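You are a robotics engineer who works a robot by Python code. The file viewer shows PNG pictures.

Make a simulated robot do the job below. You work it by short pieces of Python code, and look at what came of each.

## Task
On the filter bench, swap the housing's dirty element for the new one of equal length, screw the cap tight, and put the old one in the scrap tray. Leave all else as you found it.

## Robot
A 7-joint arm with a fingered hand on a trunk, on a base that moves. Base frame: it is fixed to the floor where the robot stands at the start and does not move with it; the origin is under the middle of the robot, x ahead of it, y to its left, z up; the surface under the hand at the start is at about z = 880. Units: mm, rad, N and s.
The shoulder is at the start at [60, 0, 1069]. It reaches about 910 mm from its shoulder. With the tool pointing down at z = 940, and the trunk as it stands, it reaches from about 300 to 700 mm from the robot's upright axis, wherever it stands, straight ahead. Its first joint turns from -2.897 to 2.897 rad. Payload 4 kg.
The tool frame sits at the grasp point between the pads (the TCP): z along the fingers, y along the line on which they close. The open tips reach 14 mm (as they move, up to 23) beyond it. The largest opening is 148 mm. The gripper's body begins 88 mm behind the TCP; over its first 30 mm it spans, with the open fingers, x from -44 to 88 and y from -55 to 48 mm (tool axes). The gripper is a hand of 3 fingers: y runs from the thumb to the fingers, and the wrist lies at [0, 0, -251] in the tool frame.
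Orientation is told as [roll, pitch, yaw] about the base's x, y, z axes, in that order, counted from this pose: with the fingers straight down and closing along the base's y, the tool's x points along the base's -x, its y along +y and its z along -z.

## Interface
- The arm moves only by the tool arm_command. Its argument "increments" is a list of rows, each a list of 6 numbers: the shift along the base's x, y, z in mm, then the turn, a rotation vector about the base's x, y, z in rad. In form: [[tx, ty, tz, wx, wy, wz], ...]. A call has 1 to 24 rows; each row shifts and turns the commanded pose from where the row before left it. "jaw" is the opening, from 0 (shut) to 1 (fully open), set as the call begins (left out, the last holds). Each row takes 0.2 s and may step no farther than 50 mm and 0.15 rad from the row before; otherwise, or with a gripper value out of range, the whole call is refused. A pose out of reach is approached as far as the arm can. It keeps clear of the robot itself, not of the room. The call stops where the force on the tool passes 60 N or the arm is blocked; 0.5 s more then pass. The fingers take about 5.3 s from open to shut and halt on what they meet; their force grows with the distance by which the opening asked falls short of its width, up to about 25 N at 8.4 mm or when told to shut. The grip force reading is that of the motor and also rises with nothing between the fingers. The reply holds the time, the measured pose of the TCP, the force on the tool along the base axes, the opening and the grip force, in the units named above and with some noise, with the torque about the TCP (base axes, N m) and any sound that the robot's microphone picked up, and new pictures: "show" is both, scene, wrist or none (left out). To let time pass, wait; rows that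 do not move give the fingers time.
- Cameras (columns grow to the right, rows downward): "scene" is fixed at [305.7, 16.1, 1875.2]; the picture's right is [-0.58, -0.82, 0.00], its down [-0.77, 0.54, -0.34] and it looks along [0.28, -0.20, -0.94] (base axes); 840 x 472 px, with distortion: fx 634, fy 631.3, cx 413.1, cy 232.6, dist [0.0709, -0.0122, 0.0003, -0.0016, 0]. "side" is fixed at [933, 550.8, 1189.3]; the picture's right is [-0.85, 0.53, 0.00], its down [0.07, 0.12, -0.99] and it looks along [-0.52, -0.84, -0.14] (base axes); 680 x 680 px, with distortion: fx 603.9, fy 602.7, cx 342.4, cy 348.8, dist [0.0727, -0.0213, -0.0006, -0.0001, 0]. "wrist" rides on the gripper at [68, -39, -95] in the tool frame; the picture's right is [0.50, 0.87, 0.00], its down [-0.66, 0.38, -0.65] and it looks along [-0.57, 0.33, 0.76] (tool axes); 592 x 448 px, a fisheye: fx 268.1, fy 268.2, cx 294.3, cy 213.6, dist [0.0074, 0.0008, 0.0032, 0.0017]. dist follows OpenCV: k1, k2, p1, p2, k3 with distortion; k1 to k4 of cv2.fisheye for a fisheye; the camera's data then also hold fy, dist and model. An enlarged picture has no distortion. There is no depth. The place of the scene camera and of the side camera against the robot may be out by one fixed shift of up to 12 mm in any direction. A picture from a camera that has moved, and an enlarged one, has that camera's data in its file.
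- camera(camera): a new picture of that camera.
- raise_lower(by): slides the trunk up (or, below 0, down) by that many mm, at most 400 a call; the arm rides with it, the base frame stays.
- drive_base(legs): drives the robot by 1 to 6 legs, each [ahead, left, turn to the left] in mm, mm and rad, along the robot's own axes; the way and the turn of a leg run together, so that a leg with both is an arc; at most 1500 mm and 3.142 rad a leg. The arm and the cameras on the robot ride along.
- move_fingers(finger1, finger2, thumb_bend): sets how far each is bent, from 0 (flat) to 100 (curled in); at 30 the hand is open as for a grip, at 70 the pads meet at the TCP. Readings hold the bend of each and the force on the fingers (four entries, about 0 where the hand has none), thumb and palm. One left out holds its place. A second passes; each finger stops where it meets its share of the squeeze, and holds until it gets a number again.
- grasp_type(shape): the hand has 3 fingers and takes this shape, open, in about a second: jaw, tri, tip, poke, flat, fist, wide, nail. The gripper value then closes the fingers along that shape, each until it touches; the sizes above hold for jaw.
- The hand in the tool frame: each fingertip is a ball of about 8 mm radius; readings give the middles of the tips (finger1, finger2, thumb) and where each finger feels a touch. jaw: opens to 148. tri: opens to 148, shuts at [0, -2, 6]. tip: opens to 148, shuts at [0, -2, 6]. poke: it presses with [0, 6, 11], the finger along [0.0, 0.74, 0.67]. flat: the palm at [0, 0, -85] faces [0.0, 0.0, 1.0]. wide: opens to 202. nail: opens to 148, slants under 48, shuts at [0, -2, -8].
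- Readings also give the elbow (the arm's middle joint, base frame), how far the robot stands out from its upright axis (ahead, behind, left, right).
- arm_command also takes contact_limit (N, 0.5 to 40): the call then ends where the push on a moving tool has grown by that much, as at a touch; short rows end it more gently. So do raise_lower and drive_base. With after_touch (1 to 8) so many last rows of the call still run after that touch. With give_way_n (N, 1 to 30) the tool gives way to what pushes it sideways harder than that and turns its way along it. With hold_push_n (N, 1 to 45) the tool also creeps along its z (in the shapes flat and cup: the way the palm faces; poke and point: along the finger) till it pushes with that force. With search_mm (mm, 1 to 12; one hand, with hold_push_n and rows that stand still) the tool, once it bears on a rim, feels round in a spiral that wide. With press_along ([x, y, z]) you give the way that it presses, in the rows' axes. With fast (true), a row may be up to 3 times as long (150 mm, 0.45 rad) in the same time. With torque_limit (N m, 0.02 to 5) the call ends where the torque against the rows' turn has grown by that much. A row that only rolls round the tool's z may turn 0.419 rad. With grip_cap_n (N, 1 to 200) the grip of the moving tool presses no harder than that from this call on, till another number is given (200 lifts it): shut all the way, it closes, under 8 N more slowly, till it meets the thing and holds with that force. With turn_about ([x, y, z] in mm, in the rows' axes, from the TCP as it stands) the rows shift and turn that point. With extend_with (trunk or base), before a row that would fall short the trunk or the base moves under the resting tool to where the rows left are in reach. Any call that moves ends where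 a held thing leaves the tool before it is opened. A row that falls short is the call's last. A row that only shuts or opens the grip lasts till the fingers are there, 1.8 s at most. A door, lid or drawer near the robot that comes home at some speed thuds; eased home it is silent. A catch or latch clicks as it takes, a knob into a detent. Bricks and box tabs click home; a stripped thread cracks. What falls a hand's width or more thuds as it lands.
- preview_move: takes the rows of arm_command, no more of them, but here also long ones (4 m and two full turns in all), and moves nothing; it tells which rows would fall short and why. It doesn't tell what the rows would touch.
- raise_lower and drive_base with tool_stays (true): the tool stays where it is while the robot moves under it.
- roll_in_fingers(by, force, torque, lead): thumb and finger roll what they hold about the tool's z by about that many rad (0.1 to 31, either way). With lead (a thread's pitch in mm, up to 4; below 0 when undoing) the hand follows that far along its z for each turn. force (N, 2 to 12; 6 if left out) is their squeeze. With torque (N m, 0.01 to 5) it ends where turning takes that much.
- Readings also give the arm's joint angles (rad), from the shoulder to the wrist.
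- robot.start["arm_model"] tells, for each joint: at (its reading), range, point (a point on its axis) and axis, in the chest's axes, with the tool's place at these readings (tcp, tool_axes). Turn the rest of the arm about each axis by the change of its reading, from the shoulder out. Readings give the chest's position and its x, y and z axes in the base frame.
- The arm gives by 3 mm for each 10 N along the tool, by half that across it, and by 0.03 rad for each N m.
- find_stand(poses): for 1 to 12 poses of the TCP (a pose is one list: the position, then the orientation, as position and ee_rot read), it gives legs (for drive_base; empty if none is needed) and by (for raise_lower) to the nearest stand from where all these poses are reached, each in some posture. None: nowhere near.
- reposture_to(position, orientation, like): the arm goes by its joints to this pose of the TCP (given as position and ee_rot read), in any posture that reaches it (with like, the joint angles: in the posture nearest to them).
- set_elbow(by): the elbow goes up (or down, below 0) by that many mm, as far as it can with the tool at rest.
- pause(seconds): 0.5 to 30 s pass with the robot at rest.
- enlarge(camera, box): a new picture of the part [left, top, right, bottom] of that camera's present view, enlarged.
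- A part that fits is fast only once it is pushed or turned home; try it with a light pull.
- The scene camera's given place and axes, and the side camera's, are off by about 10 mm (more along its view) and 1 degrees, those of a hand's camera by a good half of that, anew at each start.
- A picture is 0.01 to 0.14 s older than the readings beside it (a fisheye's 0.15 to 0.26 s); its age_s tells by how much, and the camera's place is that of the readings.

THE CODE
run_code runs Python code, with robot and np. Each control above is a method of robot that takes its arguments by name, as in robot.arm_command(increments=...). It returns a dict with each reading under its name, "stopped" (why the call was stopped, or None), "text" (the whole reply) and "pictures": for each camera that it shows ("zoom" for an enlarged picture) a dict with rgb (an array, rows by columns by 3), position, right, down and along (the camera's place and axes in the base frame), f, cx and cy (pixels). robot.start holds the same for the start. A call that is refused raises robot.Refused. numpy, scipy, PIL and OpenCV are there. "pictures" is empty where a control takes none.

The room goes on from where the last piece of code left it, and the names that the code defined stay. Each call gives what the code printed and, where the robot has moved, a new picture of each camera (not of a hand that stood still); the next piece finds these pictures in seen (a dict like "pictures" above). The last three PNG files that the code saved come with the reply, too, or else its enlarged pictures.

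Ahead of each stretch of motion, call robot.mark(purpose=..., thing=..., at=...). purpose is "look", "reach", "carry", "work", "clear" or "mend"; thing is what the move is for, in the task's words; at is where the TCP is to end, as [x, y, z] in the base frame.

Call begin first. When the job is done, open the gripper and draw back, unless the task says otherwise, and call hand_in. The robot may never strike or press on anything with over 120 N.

Request:
begin()

```text
The code runs in /workdir/runs/start0.
time: 0.0
position: [376.0, 127.4, 1214.2]
ee_rot: [0.0, -0.001, -0.001]
contact_force: [0.7, 0.7, 0.0]
torque: [-0.01, 0.01, 0.0]
width: 147.8
grip_force: 0.1
shape: jaw
bend: [30.0, 30.0, 30.0]
finger forces: [0.0, 0.0, 0.0, 0.0, 0.0, 0.0]
fingertips: [[71.3, 40.7, 5.6], [-71.8, 41.7, 6.2], [-0.3, -82.1, 6.4]]
joint angles: [-0.524, -0.052, -0.134, 1.557, -0.007, 1.637, -1.183]
elbow: [76.8, 3.6, 1405.4]
trunk travel left (down, up): [-504.0, 86.0]
robot x, y, heading: [-0.5, 4.5, 0.006]
stands out: [458.0, 285.0, 302.0, 261.0]
chest position: [0.6, 0.5, 1069.1]
chest axes: [[1.0, 0.0, 0.0], [0.0, 1.0, -0.0001], [0.0, 0.0001, 1.0]]
at 0 s; pictures: scene, wrist, side
```

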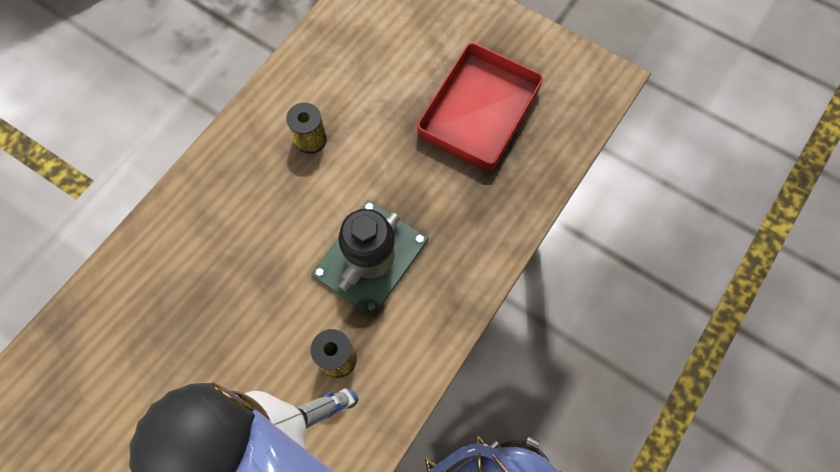

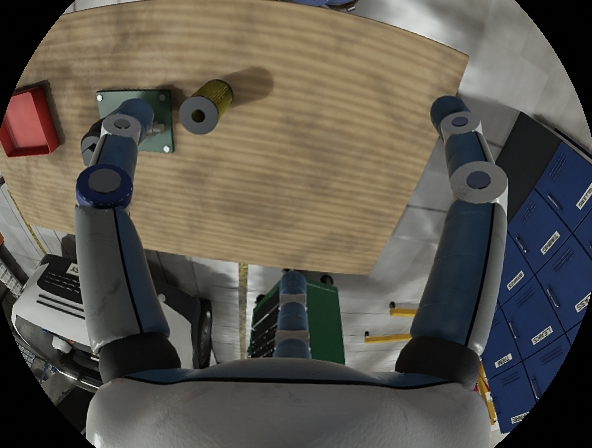

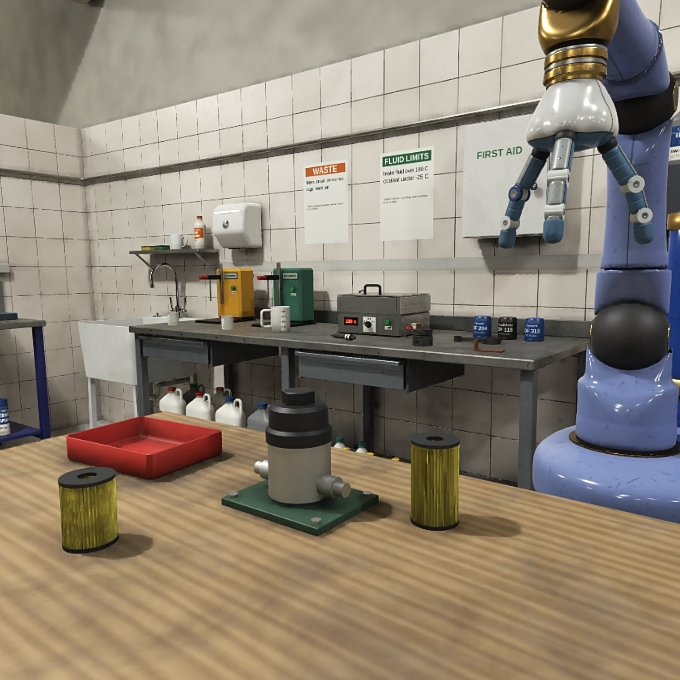

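```python
from PIL import Image
import cv2
print(robot.start.keys())
for k,v in robot.start['pictures'].items():
    print(k,{a:b for a,b in v.items() if a!='rgb'})
print(robot.start['arm_model'])
z1=robot.enlarge(camera='side',box=[210,370,390,550]); 
z2=robot.enlarge(camera='scene',box=[290,180,440,330]);
for i,z in enumerate([z1,z2]):
    p=z['pictures']['zoom']; print({a:b for a,b in p.items() if a!='rgb'},p['rgb'].shape)
    Image.fromarray(p['rgb']).save(f'z{i}.png')
```

```text
dict_keys(['stopped', 'text', 'time', 'position', 'ee_rot', 'contact_force', 'torque', 'width', 'grip_force', 'shape', 'bend', 'finger forces', 'fingertips', 'joint angles', 'elbow', 'trunk travel left (down, up)', 'robot x, y, heading', 'stands out', 'chest position', 'chest axes', 'pictures', 'arm_model'])
scene {'position': array([ 305.7,   16.1, 1875.2]), 'right': array([-0.5762, -0.8173,  0.    ]), 'down': array([-0.7687,  0.5419, -0.3396]), 'along': array([ 0.2776, -0.1957, -0.9406]), 'f': 634.0, 'cx': 413.1, 'cy': 232.6, 'fy': 631.3, 'dist': array([ 0.0709, -0.0122,  0.0003, -0.0016,  0.    ]), 'model': 'radial', 'age_s': 0.069}
wrist {'position': array([ 308.5,   86.7, 1308.8]), 'right': array([-0.4998,  0.8661, -0.0013]), 'down': array([0.6548, 0.3788, 0.6539]), 'along': array([ 0.5669,  0.326 , -0.7565]), 'f': 268.1, 'cx': 294.3, 'cy': 213.6, 'fy': 268.2, 'dist': array([0.0074, 0.0008, 0.0032, 0.0017]), 'model': 'fisheye', 'age_s': 0.158}
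side {'position': array([ 933. ,  550.8, 1189.3]), 'right': array([-0.8497,  0.5273,  0.    ]), 'down': array([ 0.0724,  0.1167, -0.9905]), 'along': array([-0.5223, -0.8416, -0.1373]), 'f': 603.9, 'cx': 342.4, 'cy': 348.8, 'fy': 602.7, 'dist': array([ 0.0727, -0.0213, -0.0006, -0.0001,  0.    ]), 'model': 'radial', 'age_s': 0.092}
{'at': [-0.52308, -0.05201, -0.13526, 1.55648, -0.00716, 1.6366, -1.18333], 'range': [[-2.86234, 2.86234], [-1.46608, 2.05949], [-2.56563, 2.56563], [0.03491, 2.56563], [-2.86234, 2.86234], [-2.00713, 2.00713], [-3.00197, 3.00197]], 'point': [[60.0, -0.1, -161.7], [60.0, -0.1, 0.2], [55.4, -2.7, 101.0], [78.6, 4.9, 338.2], [172.1, 42.8, 381.5], [375.2, 125.7, 395.9], [375.2, 125.8, 325.9]], 'axis': [[0.0, 0.0001, -1.0], [-0.4996, 0.8663, 0.0001], [-0.045, -0.026, 0.9986], [-0.3784, 0.9256, 0.0071], [0.9238, 0.3771, 0.0658], [-0.378, 0.9258, 0.0], [0.0001, 0.0, -1.0]], 'slides': [False, False, False, False, False, False, False], 'tcp': [375.3, 125.8, 145.3], 'tool_axes': [[-1.0, 0.0, -0.0001], [0.0, 1.0, 0.0], [0.0001, 0.0, -1.0]]}
{'position': array([ 933. ,  550.8, 1189.3]), 'right': array([-0.8497,  0.5273,  0.    ]), 'down': array([ 0.0724,  0.1167, -0.9905]), 'along': array([-0.5223, -0.8416, -0.1373]), 'f': 2286.5, 'cx': 499.6, 'cy': -79.0, 'age_s': 0.092} (680, 680, 3)
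{'position': array([ 305.7,   16.1, 1875.2]), 'right': array([-0.5762, -0.8173,  0.    ]), 'down': array([-0.7687,  0.5419, -0.3396]), 'along': array([ 0.2776, -0.1957, -0.9406]), 'f': 2000.3, 'cx': 571.0, 'cy': 166.5, 'age_s': 0.069} (475, 840, 3)
at 0 s; pictures: z0.png, z1.png
```

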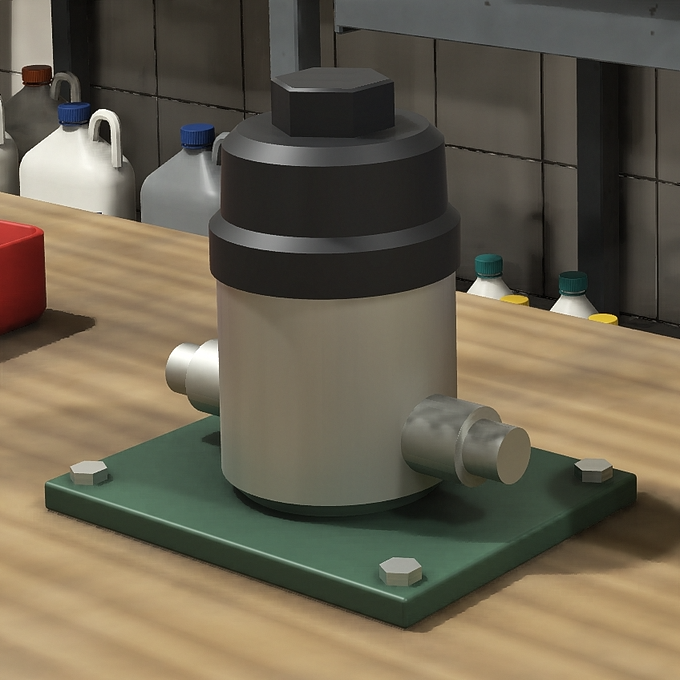

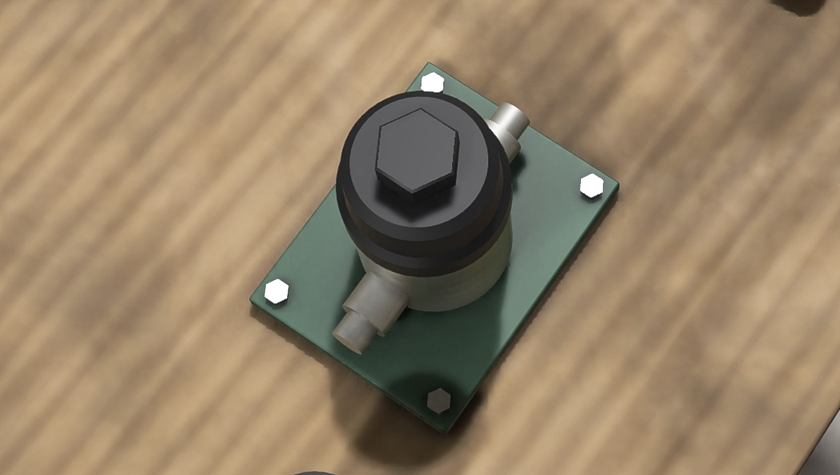

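```python
Z={}
Z['side_h']=z1['pictures']['zoom'];Z['scene_h']=z2['pictures']['zoom']
def zoom(name,cam,box):
    p=robot.enlarge(camera=cam,box=box)['pictures']['zoom']; Z[name]=p
    Image.fromarray(p['rgb']).save(name+'.png'); print(name,p['f'],p['cx'],p['cy'],p['rgb'].shape)
    return p
a=zoom('side_A','side',[375,420,495,540])
b=zoom('side_B','side',[30,450,150,570])
c=zoom('scene_A','scene',[265,315,405,394])
d=zoom('scene_B','scene',[237,88,377,167])
Image.fromarray(np.hstack([a['rgb'],b['rgb']])).save('m1.png')
Image.fromarray(np.vstack([c['rgb'],d['rgb']])).save('m2.png')
e=zoom('wrist_0','wrist',[60,50,260,200])
print({a:b for a,b in e.items() if a!='rgb'})
```

```text
side_A 3439.1 -184.5 -404.1 (680, 680, 3)
side_B 3455.5 1759.3 -570.1 (680, 680, 3)
scene_A 3805.6 885.7 -494.1 (475, 840, 3)
scene_B 3797.9 1051.0 866.4 (475, 840, 3)
wrist_0 456.0 650.4 534.6 (592, 592, 3)
{'position': array([ 308.5,   86.7, 1308.8]), 'right': array([-0.4998,  0.8661, -0.0013]), 'down': array([0.6548, 0.3788, 0.6539]), 'along': array([ 0.5669,  0.326 , -0.7565]), 'f': 456.0, 'cx': 650.4, 'cy': 534.6, 'age_s': 0.158}
at 0 s; pictures: m1.png, m2.png, wrist_0.png
```

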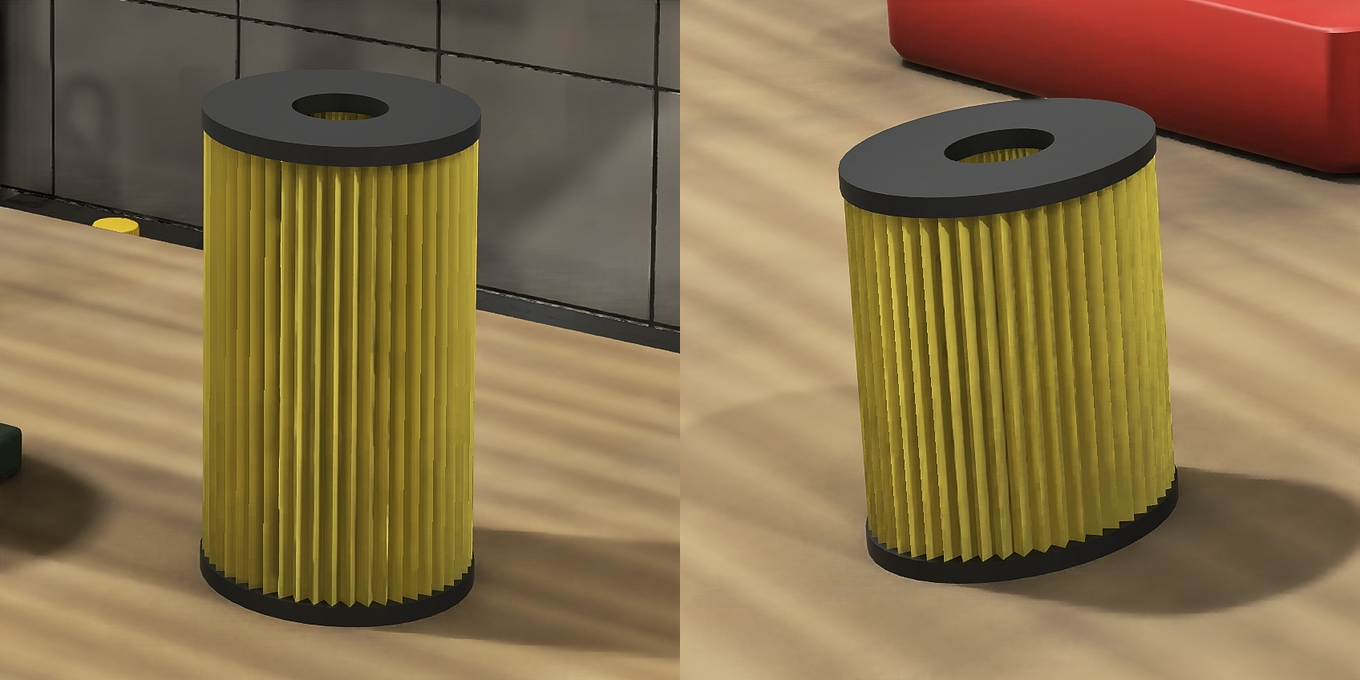

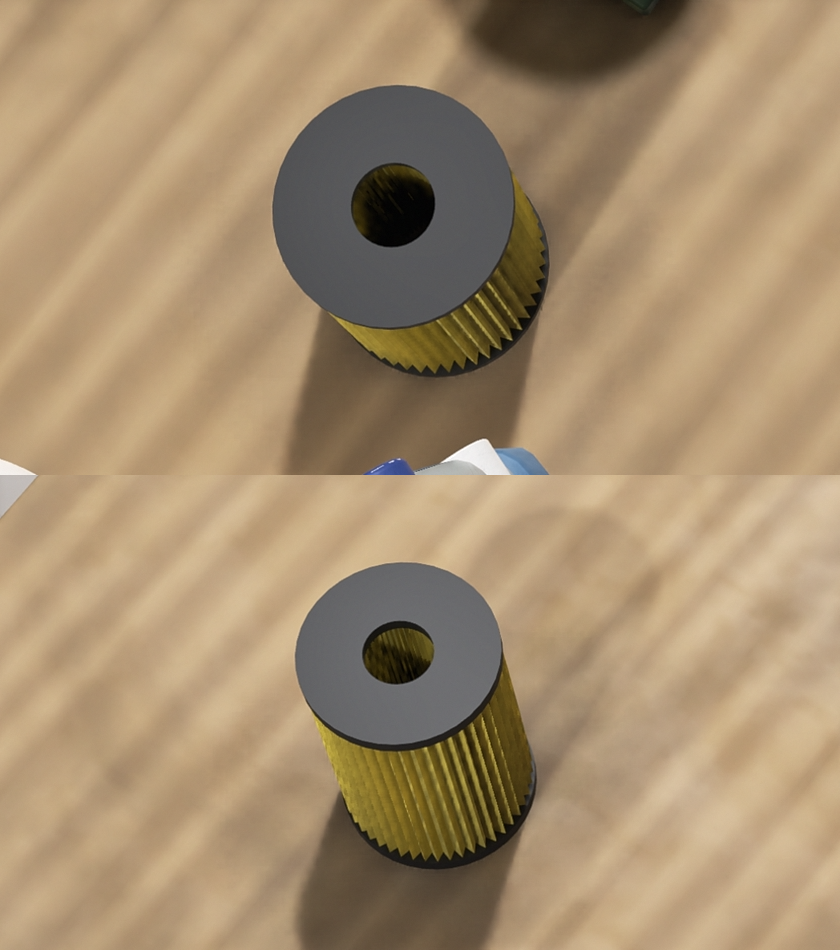

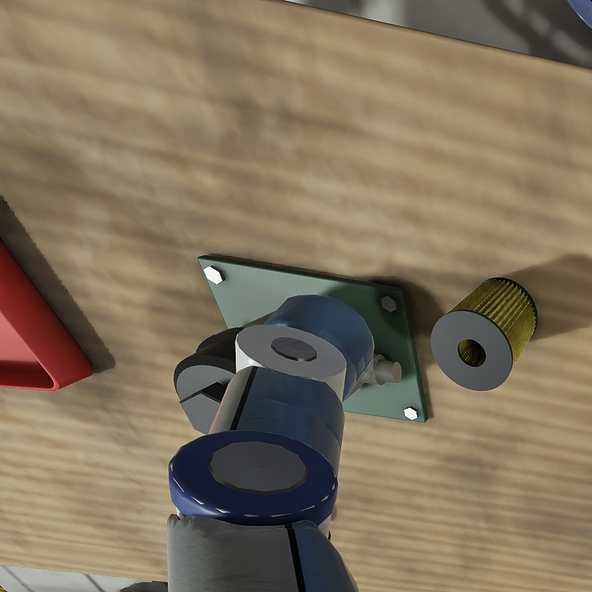

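```python
np.set_printoptions(precision=1,suppress=True)
def ray(p,u,v):
    if 'dist' in p:
        K=np.array([[p['f'],0,p['cx']],[0,p['fy'],p['cy']],[0,0,1.]])
        pt=np.array([[[u,v]]],float)
        if p['model']=='fisheye': x,y=cv2.fisheye.undistortPoints(pt,K,np.array(p['dist']))[0,0]
        else: x,y=cv2.undistortPoints(pt,K,np.array(p['dist']))[0,0]
    else: x,y=(u-p['cx'])/p['f'],(v-p['cy'])/p['f']
    d=x*p['right']+y*p['down']+p['along']
    return np.array(p['position'],float),d/np.linalg.norm(d)
def tri(*rs):
    A=np.zeros((3,3));b=np.zeros(3)
    for o,d in rs:
        M=np.eye(3)-np.outer(d,d);A+=M;b+=M@o
    X=np.linalg.solve(A,b)
    return X,[round(float(np.linalg.norm(np.cross(X-o,d))),1) for o,d in rs]
def onz(r,z):
    o,d=r;return o+d*(z-o[2])/d[2]
obs={'hex':[('side_h',333,79),('scene_h',417,150)],
'A':[('side_A',341,107),('scene_A',393,205),('wrist_0',471,351)],
'B':[('side_B',319,146),('scene_B',398,177)],
'b++':[('side_h',400,566),('scene_h',276,291),('wrist_0',411,413)],
'b+-':[('side_h',89,467),('scene_h',432,83)],
'b-+':[('side_h',594,464),('scene_h',439,400),('wrist_0',389,303)],
'b--':[('scene_h',591,185),('wrist_0',213,275)]}
for k,o in obs.items():
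    print(k,*tri(*[ray(Z[n],u,v) for n,u,v in o]), *tri(*[ray(Z[n],u,v) for n,u,v in o[:2]]))
S=robot.start['pictures']
for u,v in [(471,43),(543,75),(492,167),(417,128)]: print(onz(ray(S['scene'],u,v),915))
a=zoom('side_tips','side',[485,130,665,270]); 
b=zoom('scene_tip','scene',[270,370,410,449])
c=zoom('side_tray','side',[55,380,235,500])
```

```text
hex [ 595.3 -104.3 1036.7] [4.2, 4.2] [ 595.3 -104.3 1036.7] [4.2, 4.2]
A [481.3  28.  985. ] [4.0, 11.9, 13.4] [488.1  27.8 991.1] [4.7, 4.7]
B [ 835.2 -141.1  963.9] [5.1, 5.1] [ 835.2 -141.1  963.9] [5.1, 5.1]
b++ [613.4 -22.1 897.3] [4.7, 12.3, 13.6] [618.5 -22.5 905.1] [5.4, 5.4]
b+- [ 666.8 -150.1  904.2] [5.8, 5.8] [ 666.8 -150.1  904.2] [5.8, 5.8]
b-+ [518.5 -57.6 898.9] [4.1, 12.7, 13.6] [524.5 -57.9 905.9] [5.7, 5.7]
b-- [ 588.3 -203.6  849.3] [6.2, 6.2] [ 588.3 -203.6  849.3] [6.2, 6.2]
[ 825.9 -477.9  915. ]
[ 699.2 -540.8  915. ]
[ 608.8 -358.9  915. ]
[ 741.2 -299.2  915. ]
side_tips 2337.2 -545.1 908.3 (680, 680, 3)
scene_tip 3829.2 857.5 -827.2 (475, 840, 3)
side_tray 2328.6 1091.5 -10.0 (680, 680, 3)
at 0 s; pictures: side_tips.png, scene_tip.png, side_tray.png
```

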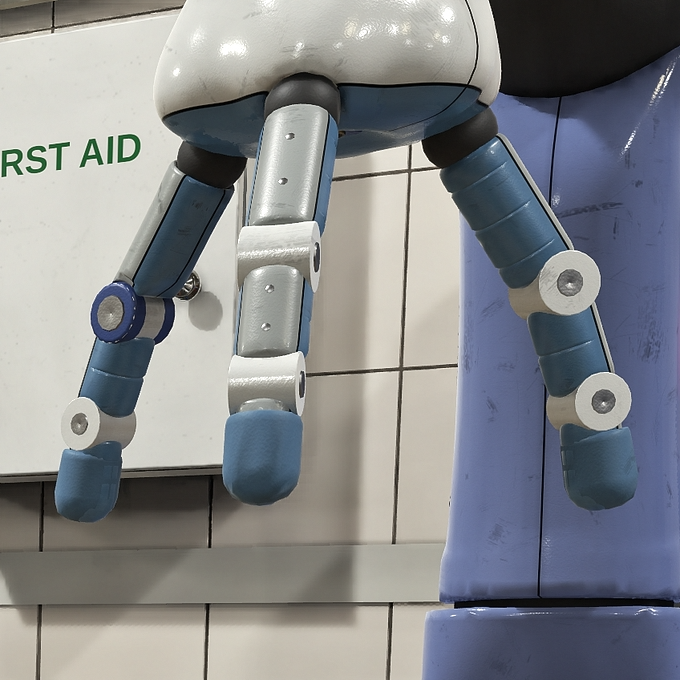

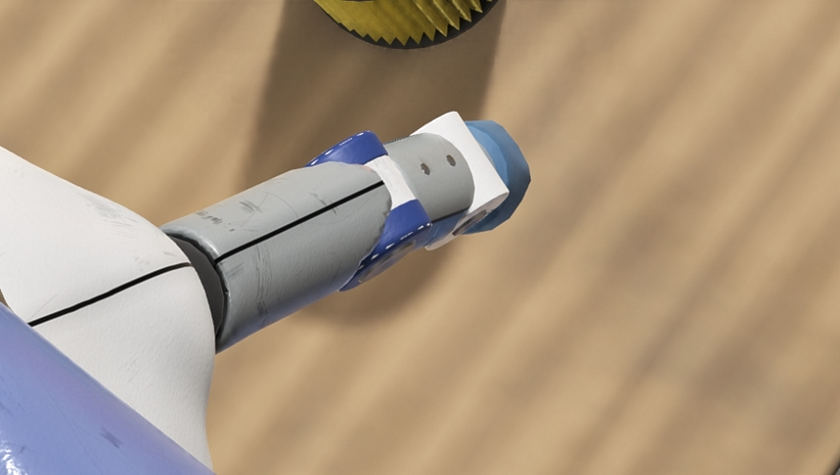

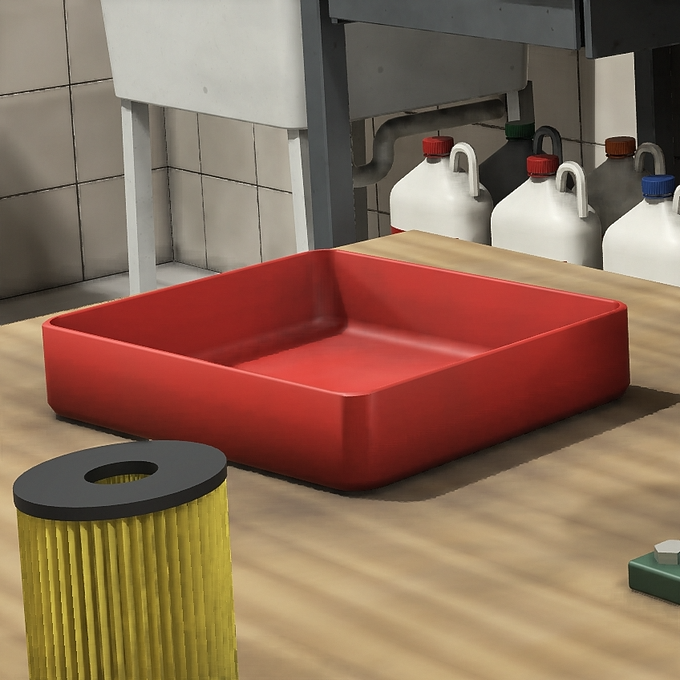

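```python
for u,v in [(650,72),(395,470),(320,0),(0,352)]: print('table',onz(ray(S['scene'],u,v),888))
for u,v in [(468,56),(370,273),(300,12)]: print('table w',onz(ray(S['wrist'],u,v),880))
for poses in ([[590,-104,1010,0,0,0],[590,-104,1130,0,0,0],[485,28,975,0,0,0],[700,-410,985,0,0,0],[700,-410,1060,0,0,0]],
              [[590,-104,1010,0,0,0],[590,-104,1130,0,0,0],[485,28,975,0,0,0],[680,-385,985,0,0,0],[680,-385,1060,0,0,0]],
              [[590,-104,1010,0,0,0],[590,-104,1130,0,0,0],[830,-141,960,0,0,0],[700,-410,985,0,0,0]]):
    print(robot.find_stand(poses=poses)['text'])
w=zoom('wrist_f1','wrist',[400,70,520,190]);w2=zoom('wrist_th','wrist',[70,70,190,190]);w3=zoom('wrist_f2','wrist',[254,245,334,325])
Image.fromarray(np.hstack([w2['rgb'],w3['rgb'],w['rgb']])).save('m1.png')
q=zoom('side_body','side',[480,330,680,530])
q=zoom('scene_tray','scene',[360,30,620,177])
```

```text
table [ 603.5 -715.5  888. ]
table [312.7  42.9 888. ]
table [1080.9 -315.9  888. ]
table [798.4 429.4 888. ]
table w [177.8 349.7 880. ]
table w [712.7 560.3 880. ]
table w [291.6  85.8 880. ]
legs: [[150.0, -300.0, 0.0]]
by: 0.0
legs: [[150.0, -300.0, 0.0]]
by: 0.0
legs: [[225.0, -300.0, 0.0], [0.0, 0.0, 0.262]]
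by: -100.0
wrist_f1 690.9 -288.0 607.7 (592, 592, 3)
wrist_th 697.1 877.9 609.2 (592, 592, 3)
wrist_f2 1813.6 298.0 -213.6 (592, 592, 3)
side_body 2067.1 -460.1 64.1 (680, 680, 3)
scene_tray 2053.4 172.8 654.0 (475, 840, 3)
at 0 s; pictures: scene, wrist, side, m1.png, side_body.png, scene_tray.png
```

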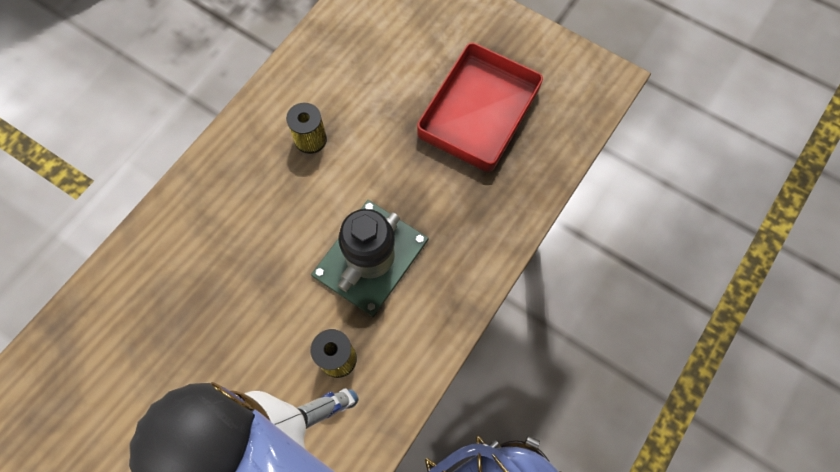

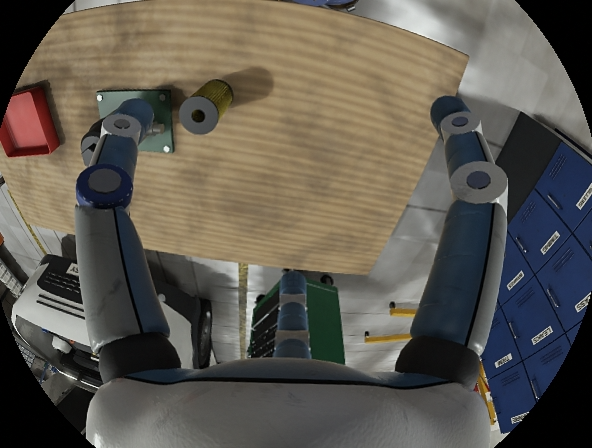

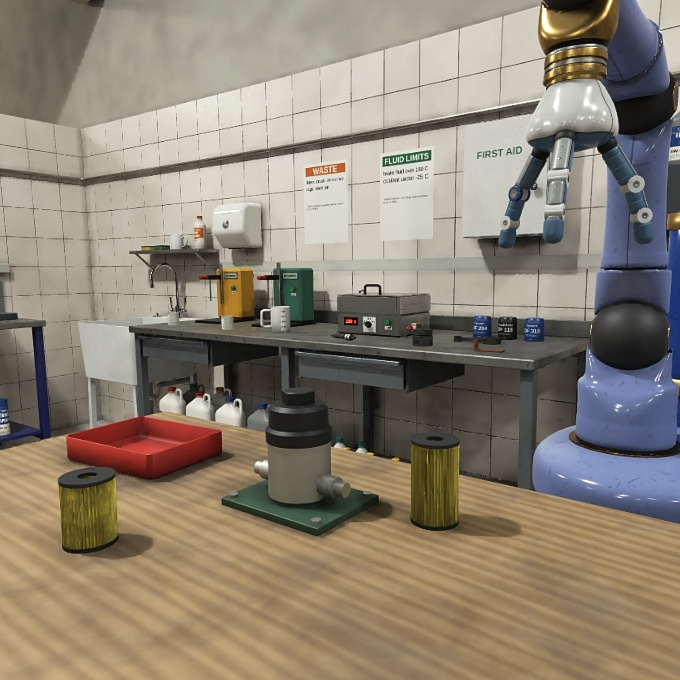

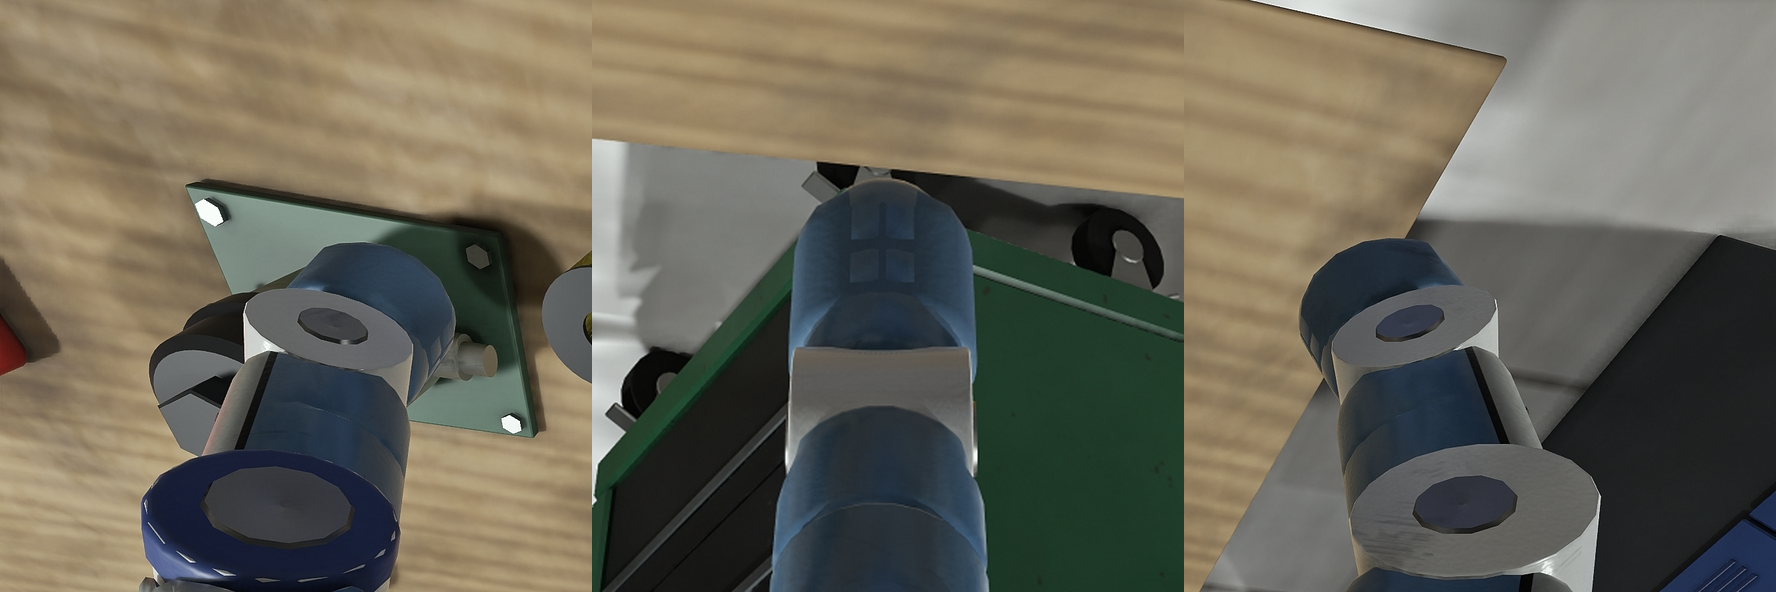

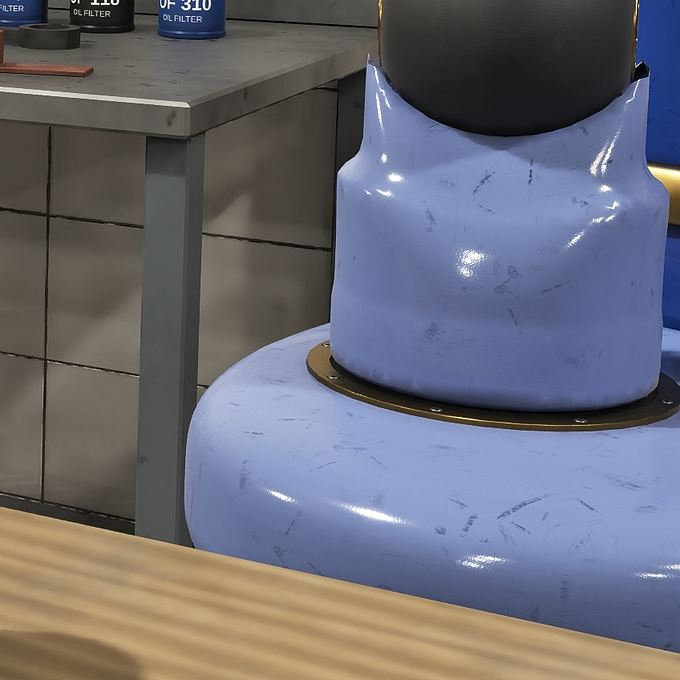

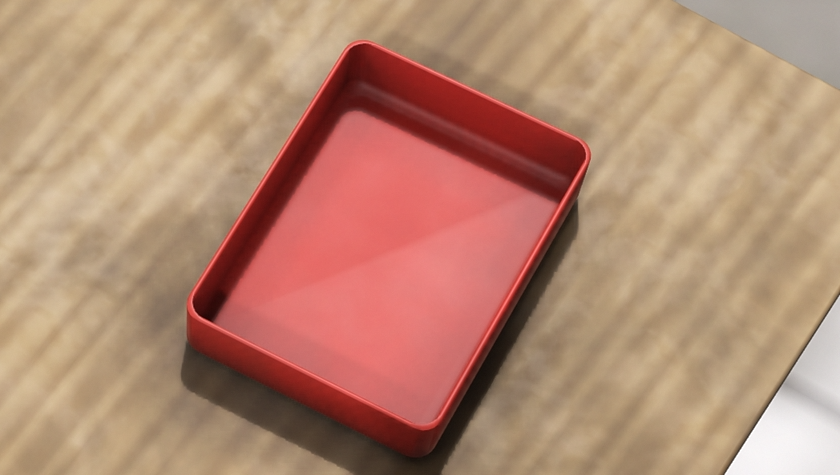

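```python
from scipy.spatial.transform import Rotation as Rot
R0=np.diag([-1.,1,-1])
def Rtool(r): return Rot.from_euler('xyz',r['ee_rot']).as_matrix()@R0
def show(r,keys=('time','position','ee_rot','contact_force','torque','width','grip_force','finger forces','joint angles','stopped')):
    print({k:(r[k].tolist() if hasattr(r[k],'tolist') else r[k]) for k in keys if k in r})
RS={0:robot.start}
robot.mark(purpose='reach',thing='housing cap',at=[590,-104,1008])
r=robot.drive_base(legs=[[90,-240,0]])
print(r['text'])
RS[1]=r
```

```text
time: 2.2
position: [464.3, -107.0, 1213.9]
ee_rot: [0.0, -0.001, -0.001]
contact_force: [0.4, 0.2, -0.1]
torque: [-0.04, 0.02, -0.02]
width: 147.8
grip_force: 0.0
shape: jaw
bend: [30.0, 30.0, 30.0]
finger forces: [0.0, 0.0, 0.0, 0.0, 0.0, 0.0]
fingertips: [[71.3, 40.7, 5.6], [-71.8, 41.7, 6.2], [-0.3, -82.1, 6.4]]
joint angles: [-0.524, -0.052, -0.134, 1.557, -0.007, 1.637, -1.183]
elbow: [164.3, -229.3, 1404.8]
trunk travel left (down, up): [-504.0, 86.0]
robot x, y, heading: [87.6, -235.0, -0.002]
stands out: [458.0, 339.0, 327.0, 326.0]
chest position: [89.1, -234.5, 1067.4]
chest axes: [[1.0, 0.0001, 0.0001], [-0.0001, 1.0, -0.0002], [-0.0001, 0.0002, 1.0]]
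at 2 s; pictures: scene, wrist, side
```

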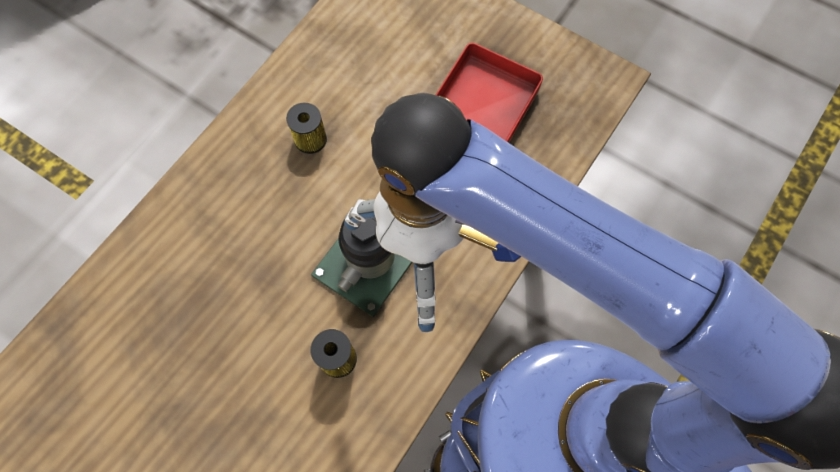

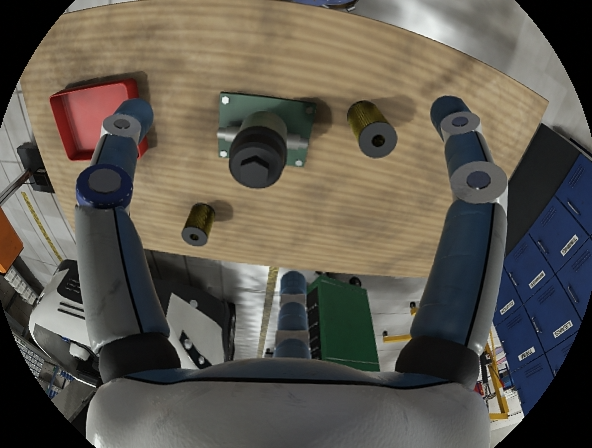

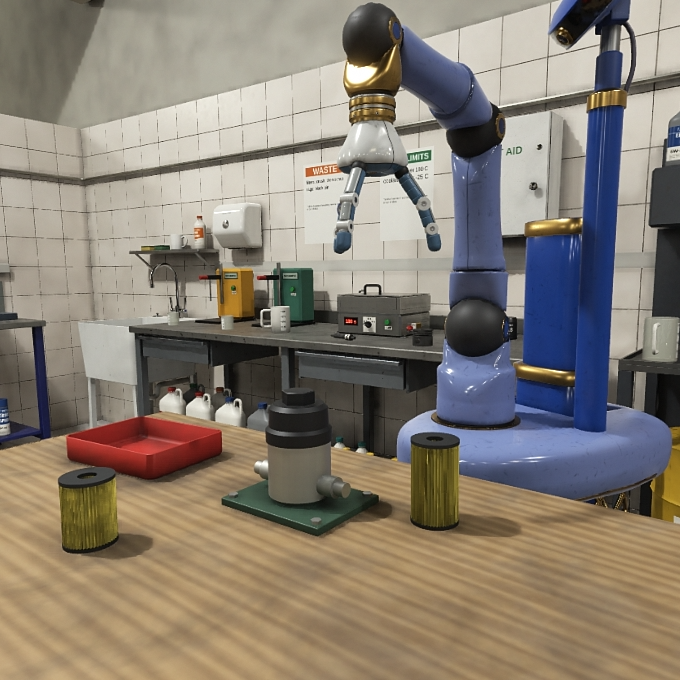

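```python
w=zoom('wrist_1','wrist',[205,80,325,200]);w2=zoom('wrist_1A','wrist',[330,90,410,170]);w3=zoom('wrist_1B','wrist',[160,185,240,265])
Image.fromarray(np.hstack([w['rgb'],w2['rgb'],w3['rgb']])).save('m1.png')
a=zoom('side_tips1','side',[325,150,445,270]); 
b=zoom('scene_tip1','scene',[270,190,540,342])
print({a:b for a,b in w.items() if a!='rgb'})
```

```text
wrist_1 1150.0 441.2 650.2 (592, 592, 3)
wrist_1A 1616.3 -215.6 858.7 (592, 592, 3)
wrist_1B 1700.0 941.1 214.8 (592, 592, 3)
side_tips1 3432.1 98.5 1125.0 (680, 680, 3)
scene_tip1 1973.7 444.3 133.2 (475, 840, 3)
{'position': array([ 397.2, -147.6, 1309.5]), 'right': array([-0.5,  0.9,  0. ]), 'down': array([0.7, 0.4, 0.7]), 'along': array([ 0.6,  0.3, -0.8]), 'f': 1150.0, 'cx': 441.2, 'cy': 650.2, 'age_s': 0.182}
at 2 s; pictures: m1.png, side_tips1.png, scene_tip1.png
```

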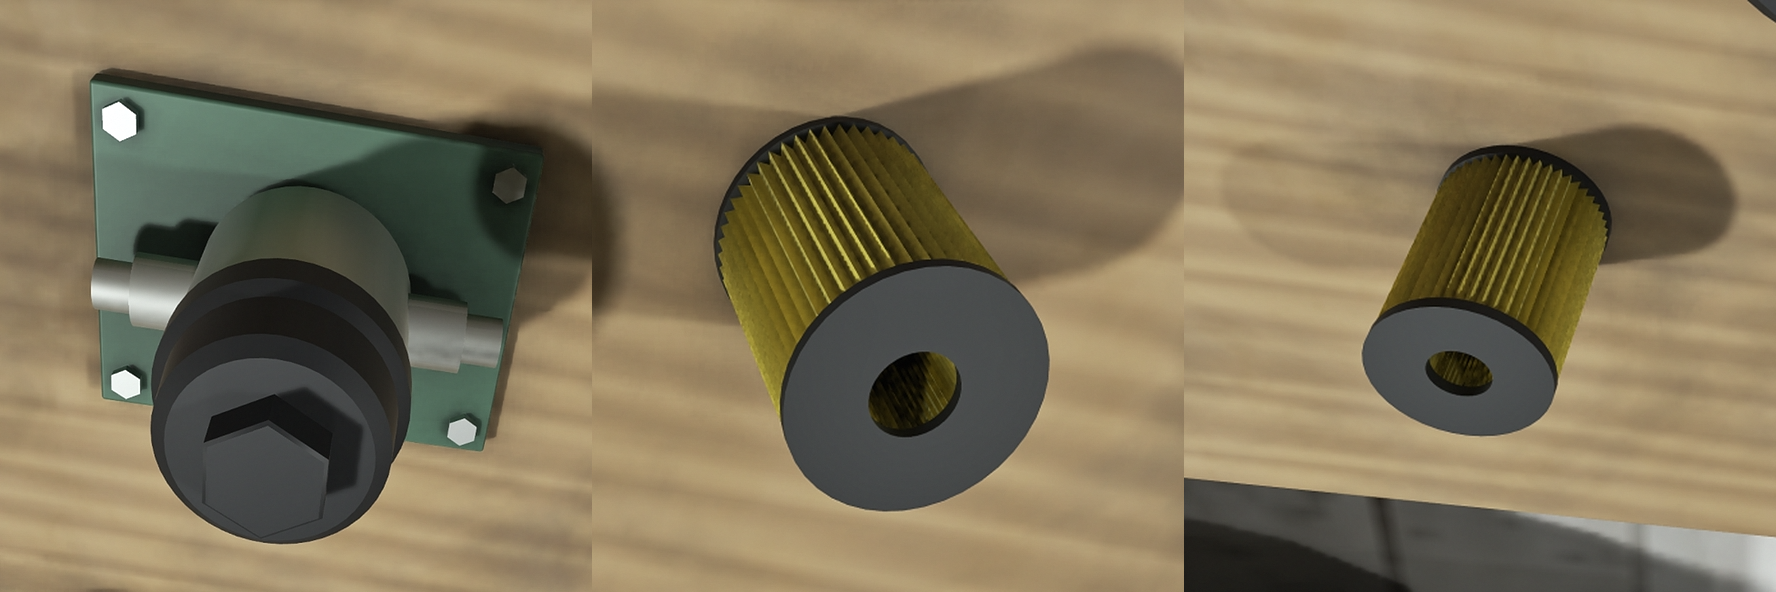

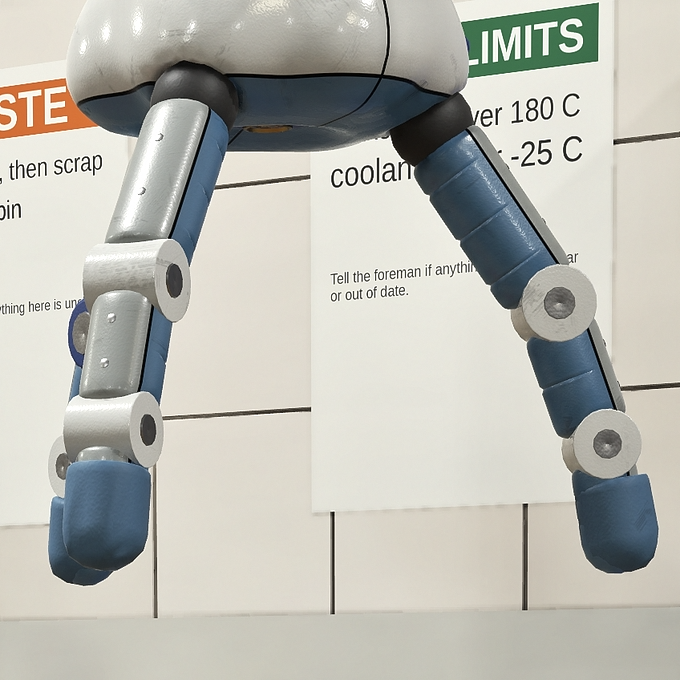

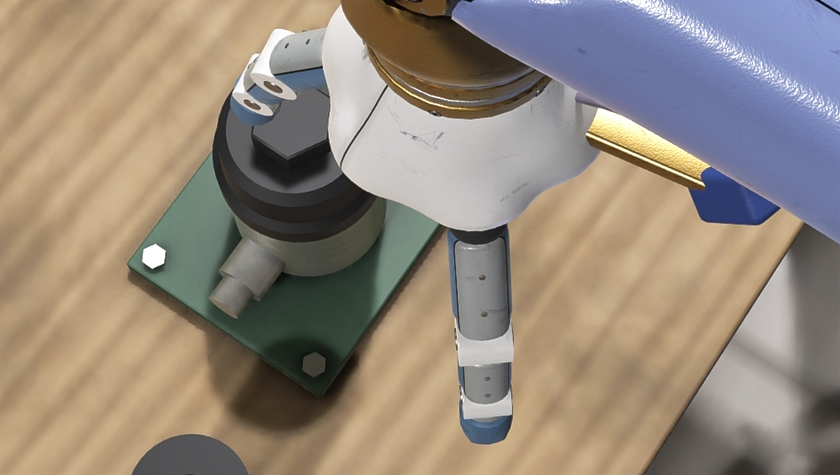

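```python
from scipy.optimize import least_squares
obs['hex']+= [('wrist_1',265,481)]
obs['A']+=[('wrist_1A',915-592,394)]
obs['B']+=[('wrist_1B',1459-1184,373)]
obs['b++']+=[('wrist_1',461,432)];obs['b+-']+=[('wrist_1',125.5,384.5)];obs['b-+']+=[('wrist_1',509.5,186)];obs['b--']+=[('wrist_1',119.5,121)]
def tips(r): return np.array(r['position'])+np.array(r['fingertips'])@Rtool(r).T
t0=tips(RS[0]);t1=tips(RS[1])
known=[('side_tips',601,481,t0[0]),('side_tips',261,474,t0[1]),('side_tips',87,497,t0[2]),
 ('side_tips1',618,540,t1[0]),('side_tips1',106,534,t1[1]),('side_tips1',82,553,t1[2]),
 ('scene_tip',474,178,t0[2]),('scene_tip1',486,420,t1[0]),('scene_tip1',255,102,t1[1])]
def camtype(n): return n.split('_')[0]
def corr(n,c):
    p=Z[n] if isinstance(n,str) else n[1]; t=camtype(n) if isinstance(n,str) else n[0]
    M=np.array([p['right'],p['down'],p['along']]).T
    e=c[t]
    q=dict(p); M2=M@Rot.from_rotvec(e[3:]).as_matrix()
    q['position']=np.array(p['position'])+M@e[:3]; q['right'],q['down'],q['along']=M2.T
    return q
def proj(p,X):
    X=np.atleast_2d(X)-p['position']
    z=X@p['along']
    return np.stack([p['cx']+p['f']*(X@p['right'])/z,p['cy']+p['f']*(X@p['down'])/z],-1)
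def rayres(q,u,v,X):
    o,d=ray(q,u,v); e=(X-o); e=e-d*(e@d)
    return e
def BA(verbose=True):
    names=list(obs)
    x0=np.concatenate([np.zeros(18)]+[tri(*[ray(Z[n],u,v) for n,u,v in obs[k]])[0] for k in names])
    def unpack(x): return {'scene':x[:6],'side':x[6:12],'wrist':x[12:18]},{k:x[18+3*i:21+3*i] for i,k in enumerate(names)}
    def f(x):
        c,P=unpack(x);res=[]
        for k in names:
            for n,u,v in obs[k]: res+=list(rayres(corr(n,c),u,v,P[k])/(0.8 if camtype(n)=='wrist' else 0.4))
        for n,u,v,X in known: res+=list(rayres(corr(n,c),u,v,X)/1.5)
        for t,s,a in [('scene',12,.015),('side',12,.015),('wrist',4,.008)]: res+=list(c[t][:3]/s)+list(c[t][3:]/a)
        bz=np.array([P[k][2] for k in ['b++','b+-','b-+','b--']]); res+=list((bz-bz.mean())/0.2)
        res+=list(((P['b++']+P['b--'])/2-P['hex'])[:2]/0.3)+list(((P['b+-']+P['b-+'])/2-P['hex'])[:2]/0.3)
        return np.array(res)
    s=least_squares(f,x0,x_scale=np.r_[[1,1,1,.002,.002,.002]*3,np.ones(len(x0)-18)])
    c,P=unpack(s.x)
    cov=np.linalg.inv(s.jac.T@s.jac); sd=np.sqrt(np.diag(cov))
    if verbose:
        print('cost',s.cost,len(s.fun),np.abs(s.fun).max())
        for t in c: print(t,c[t][:3],np.degrees(c[t][3:]).round(2).tolist())
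        for i,k in enumerate(names): print(k,P[k],sd[18+3*i:21+3*i])
    return c,P
C,P=BA()
```

```text
cost 7.080312198502088 125 1.5518852204507034
scene [  1.2   9.4 -11. ] [-0.61, 0.09, 0.06]
side [ 9.5  8.4 -6.2] [0.12, 0.03, 0.6]
wrist [ 2.7  6.2 -2.5] [-0.16, -0.3, 0.09]
hex [ 584.3  -98.  1028.2] [1.  1.1 1. ]
A [475.5  35.3 980.8] [1. 1. 1.]
B [ 826.4 -134.5  956.3] [1.4 1.4 1.5]
b++ [607.6 -15.6 894.8] [1.2 1.1 1.2]
b+- [ 656.3 -144.4  894.8] [1.2 1.3 1.3]
b-+ [512.3 -51.6 894.9] [1.1 1.1 1.2]
b-- [ 561.1 -180.3  894.8] [1.1 1.2 1.3]
at 2 s; pictures: none, as the robot has not moved
```

```python
def prof(n,u,v,ax):
    o,d=ray(corr(n,C),u,v)
    t=((ax[:2]-o[:2])@d[:2])/(d[:2]@d[:2]); X=o+t*d
    sg=np.sign(d[0]*(ax[1]-o[1])-d[1]*(ax[0]-o[0]))
    return round(float(sg*np.linalg.norm(X[:2]-ax[:2])),1),round(float(X[2]),1)
H=P['hex']
for nm,pts in [('dome',[(236,127),(430,124)]),('cyl top',[(221,145),(445,140)]),('cyl bot',[(221,210),(448,205)]),('ring top',[(209,224),(461,218)]),('ring bot',[(210,268),(461,262)]),('body',[(217,290),(456,290),(222,470),(458,462)])]:
    print(nm,[prof('side_h',u,v,H) for u,v in pts])
print('A',[prof('side_A',u,v,P['A']) for u,v in [(202,104),(481,110),(200,565),(475,575)]])
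print('B',[prof('side_B',u-680,v,P['B']) for u,v in [(839,168),(1156,126),(868,548),(1179,492)]])
AM=robot.start['arm_model']
def fk(q):
    R=np.eye(3);t=np.zeros(3)
    for i in range(7):
        a=np.array(AM['axis'][i]);a/=np.linalg.norm(a);p=np.array(AM['point'][i])
        Ri=Rot.from_rotvec(a*(q[i]-AM['at'][i])).as_matrix()
        t=R@(p-Ri@p)+t;R=R@Ri
    return R@np.array(AM['tcp'])+t,R@np.array(AM['tool_axes']).T
def ik(pos,yaw,q0,chest):
    Rt=Rot.from_euler('z',yaw).as_matrix()@R0
    def f(q):
        p,R=fk(q);return np.r_[p+chest-pos,300*Rot.from_matrix(R@Rt.T).as_rotvec(),1*(q-q0)*np.array([1,.2,1,.2,1,.2,.1])]
    return least_squares(f,q0).x
chest=np.array(r['chest position']);q0=np.array(r['joint angles']);q0[6]=2.8
print(ik(np.array([584,-98,1090]),-4.0,q0,chest).round(2).tolist(), ik(np.array([584,-98,1008]),-4.0,q0,chest).round(2).tolist())
print(robot.preview_move(increments=[[120/12,9/12,-130/12,0,0,-4.0/12]]*12)['text'])
```

```text
dome [(-32.2, 1013.2), (32.0, 1012.5)]
cyl top [(-37.2, 1007.4), (36.9, 1007.0)]
cyl bot [(-37.8, 985.4), (37.6, 984.8)]
ring top [(-41.9, 980.9), (41.8, 980.3)]
ring bot [(-42.0, 965.9), (41.7, 965.2)]
body [(-39.9, 958.2), (39.9, 955.5), (-39.9, 895.7), (39.8, 895.3)]
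A [(-28.4, 980.8), (28.3, 981.4), (-28.4, 880.8), (28.6, 881.8)]
B [(-28.3, 956.7), (28.5, 956.6), (-28.3, 880.3), (28.5, 880.6)]
[-0.44, 0.3, -0.18, 1.51, 0.05, 1.34, 2.69] [-0.44, 0.36, -0.17, 1.68, 0.07, 1.11, 2.68]
every row is in reach
fingertips at the last pose, as now bent (base frame): [[599.0, -179.0, 1078.0], [507.0, -72.0, 1078.0], [646.0, -45.0, 1078.0]]
at 2 s; pictures: scene, wrist, side
```

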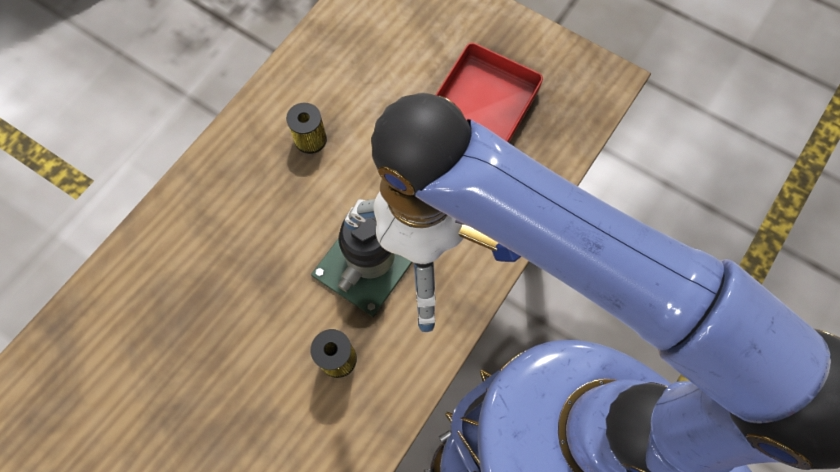

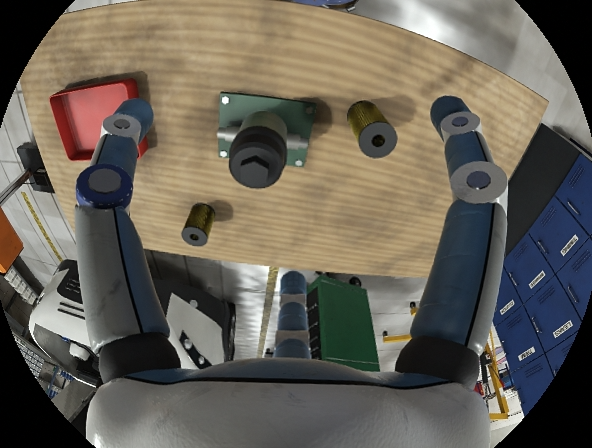

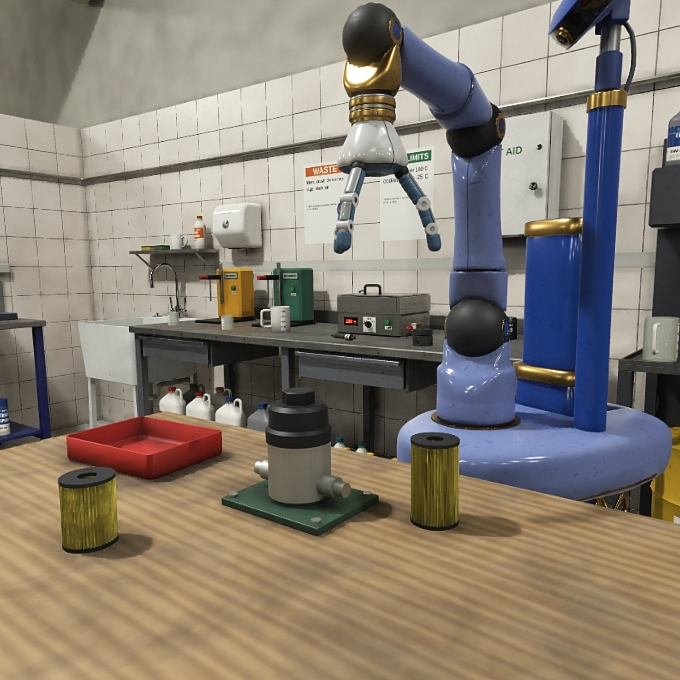

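```python
cmd=np.array([464.3,-107.5,1213.9]); yaw=0.0
def go(to=None,dyaw=0.0,n=None,step=25,**kw):
    global cmd,yaw,r
    to=cmd.copy() if to is None else np.array(to,float)
    d=to-cmd
    if n is None: n=int(max(1,np.ceil(np.linalg.norm(d)/step),np.ceil(abs(dyaw)/0.148)))
    r=robot.arm_command(increments=[[*(d/n),0,0,dyaw/n]]*n,**kw)
    cmd=to;yaw+=dyaw
    if r['stopped']: cmd=np.array(r['position'])
    return r
robot.mark(purpose='reach',thing='housing cap',at=[584,-98,1010])
go([584.3,-98,1075],-4.1,n=22,fast=True,jaw=0.72); print(r['text']); RS[2]=r
w=zoom('wrist_2','wrist',[170,60,420,310]); a=zoom('side_tips2','side',[210,270,390,450])
```

```text
time: 7.1
position: [585.3, -99.2, 1074.1]
ee_rot: [0.001, -0.002, 2.179]
contact_force: [0.4, 0.2, 0.6]
torque: [0.02, 0.0, 0.02]
width: 105.4
grip_force: 0.0
shape: jaw
bend: [41.0, 41.0, 42.0]
finger forces: [0.0, 0.1, 0.1, 0.1, 0.0, 0.1]
fingertips: [[53.1, 30.9, 6.4], [-52.7, 31.2, 5.3], [0.6, -60.4, 6.1]]
joint angles: [-0.583, 0.321, -0.367, 1.545, 0.119, 1.3, 2.737]
elbow: [271.9, -167.6, 1375.1]
joints allow a turn about the tool's z of: [0.349, -5.934]
trunk travel left (down, up): [-504.0, 86.0]
robot x, y, heading: [87.5, -234.7, -0.002]
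stands out: [597.0, 339.0, 327.0, 326.0]
chest position: [89.3, -234.3, 1067.4]
chest axes: [[1.0, 0.0001, -0.0002], [-0.0001, 1.0, -0.0001], [0.0002, 0.0001, 1.0]]
wrist_2 518.6 293.9 372.4 (592, 592, 3)
side_tips2 2280.3 499.2 297.6 (680, 680, 3)
at 7 s; pictures: scene, wrist, side, wrist_2.png, side_tips2.png
```

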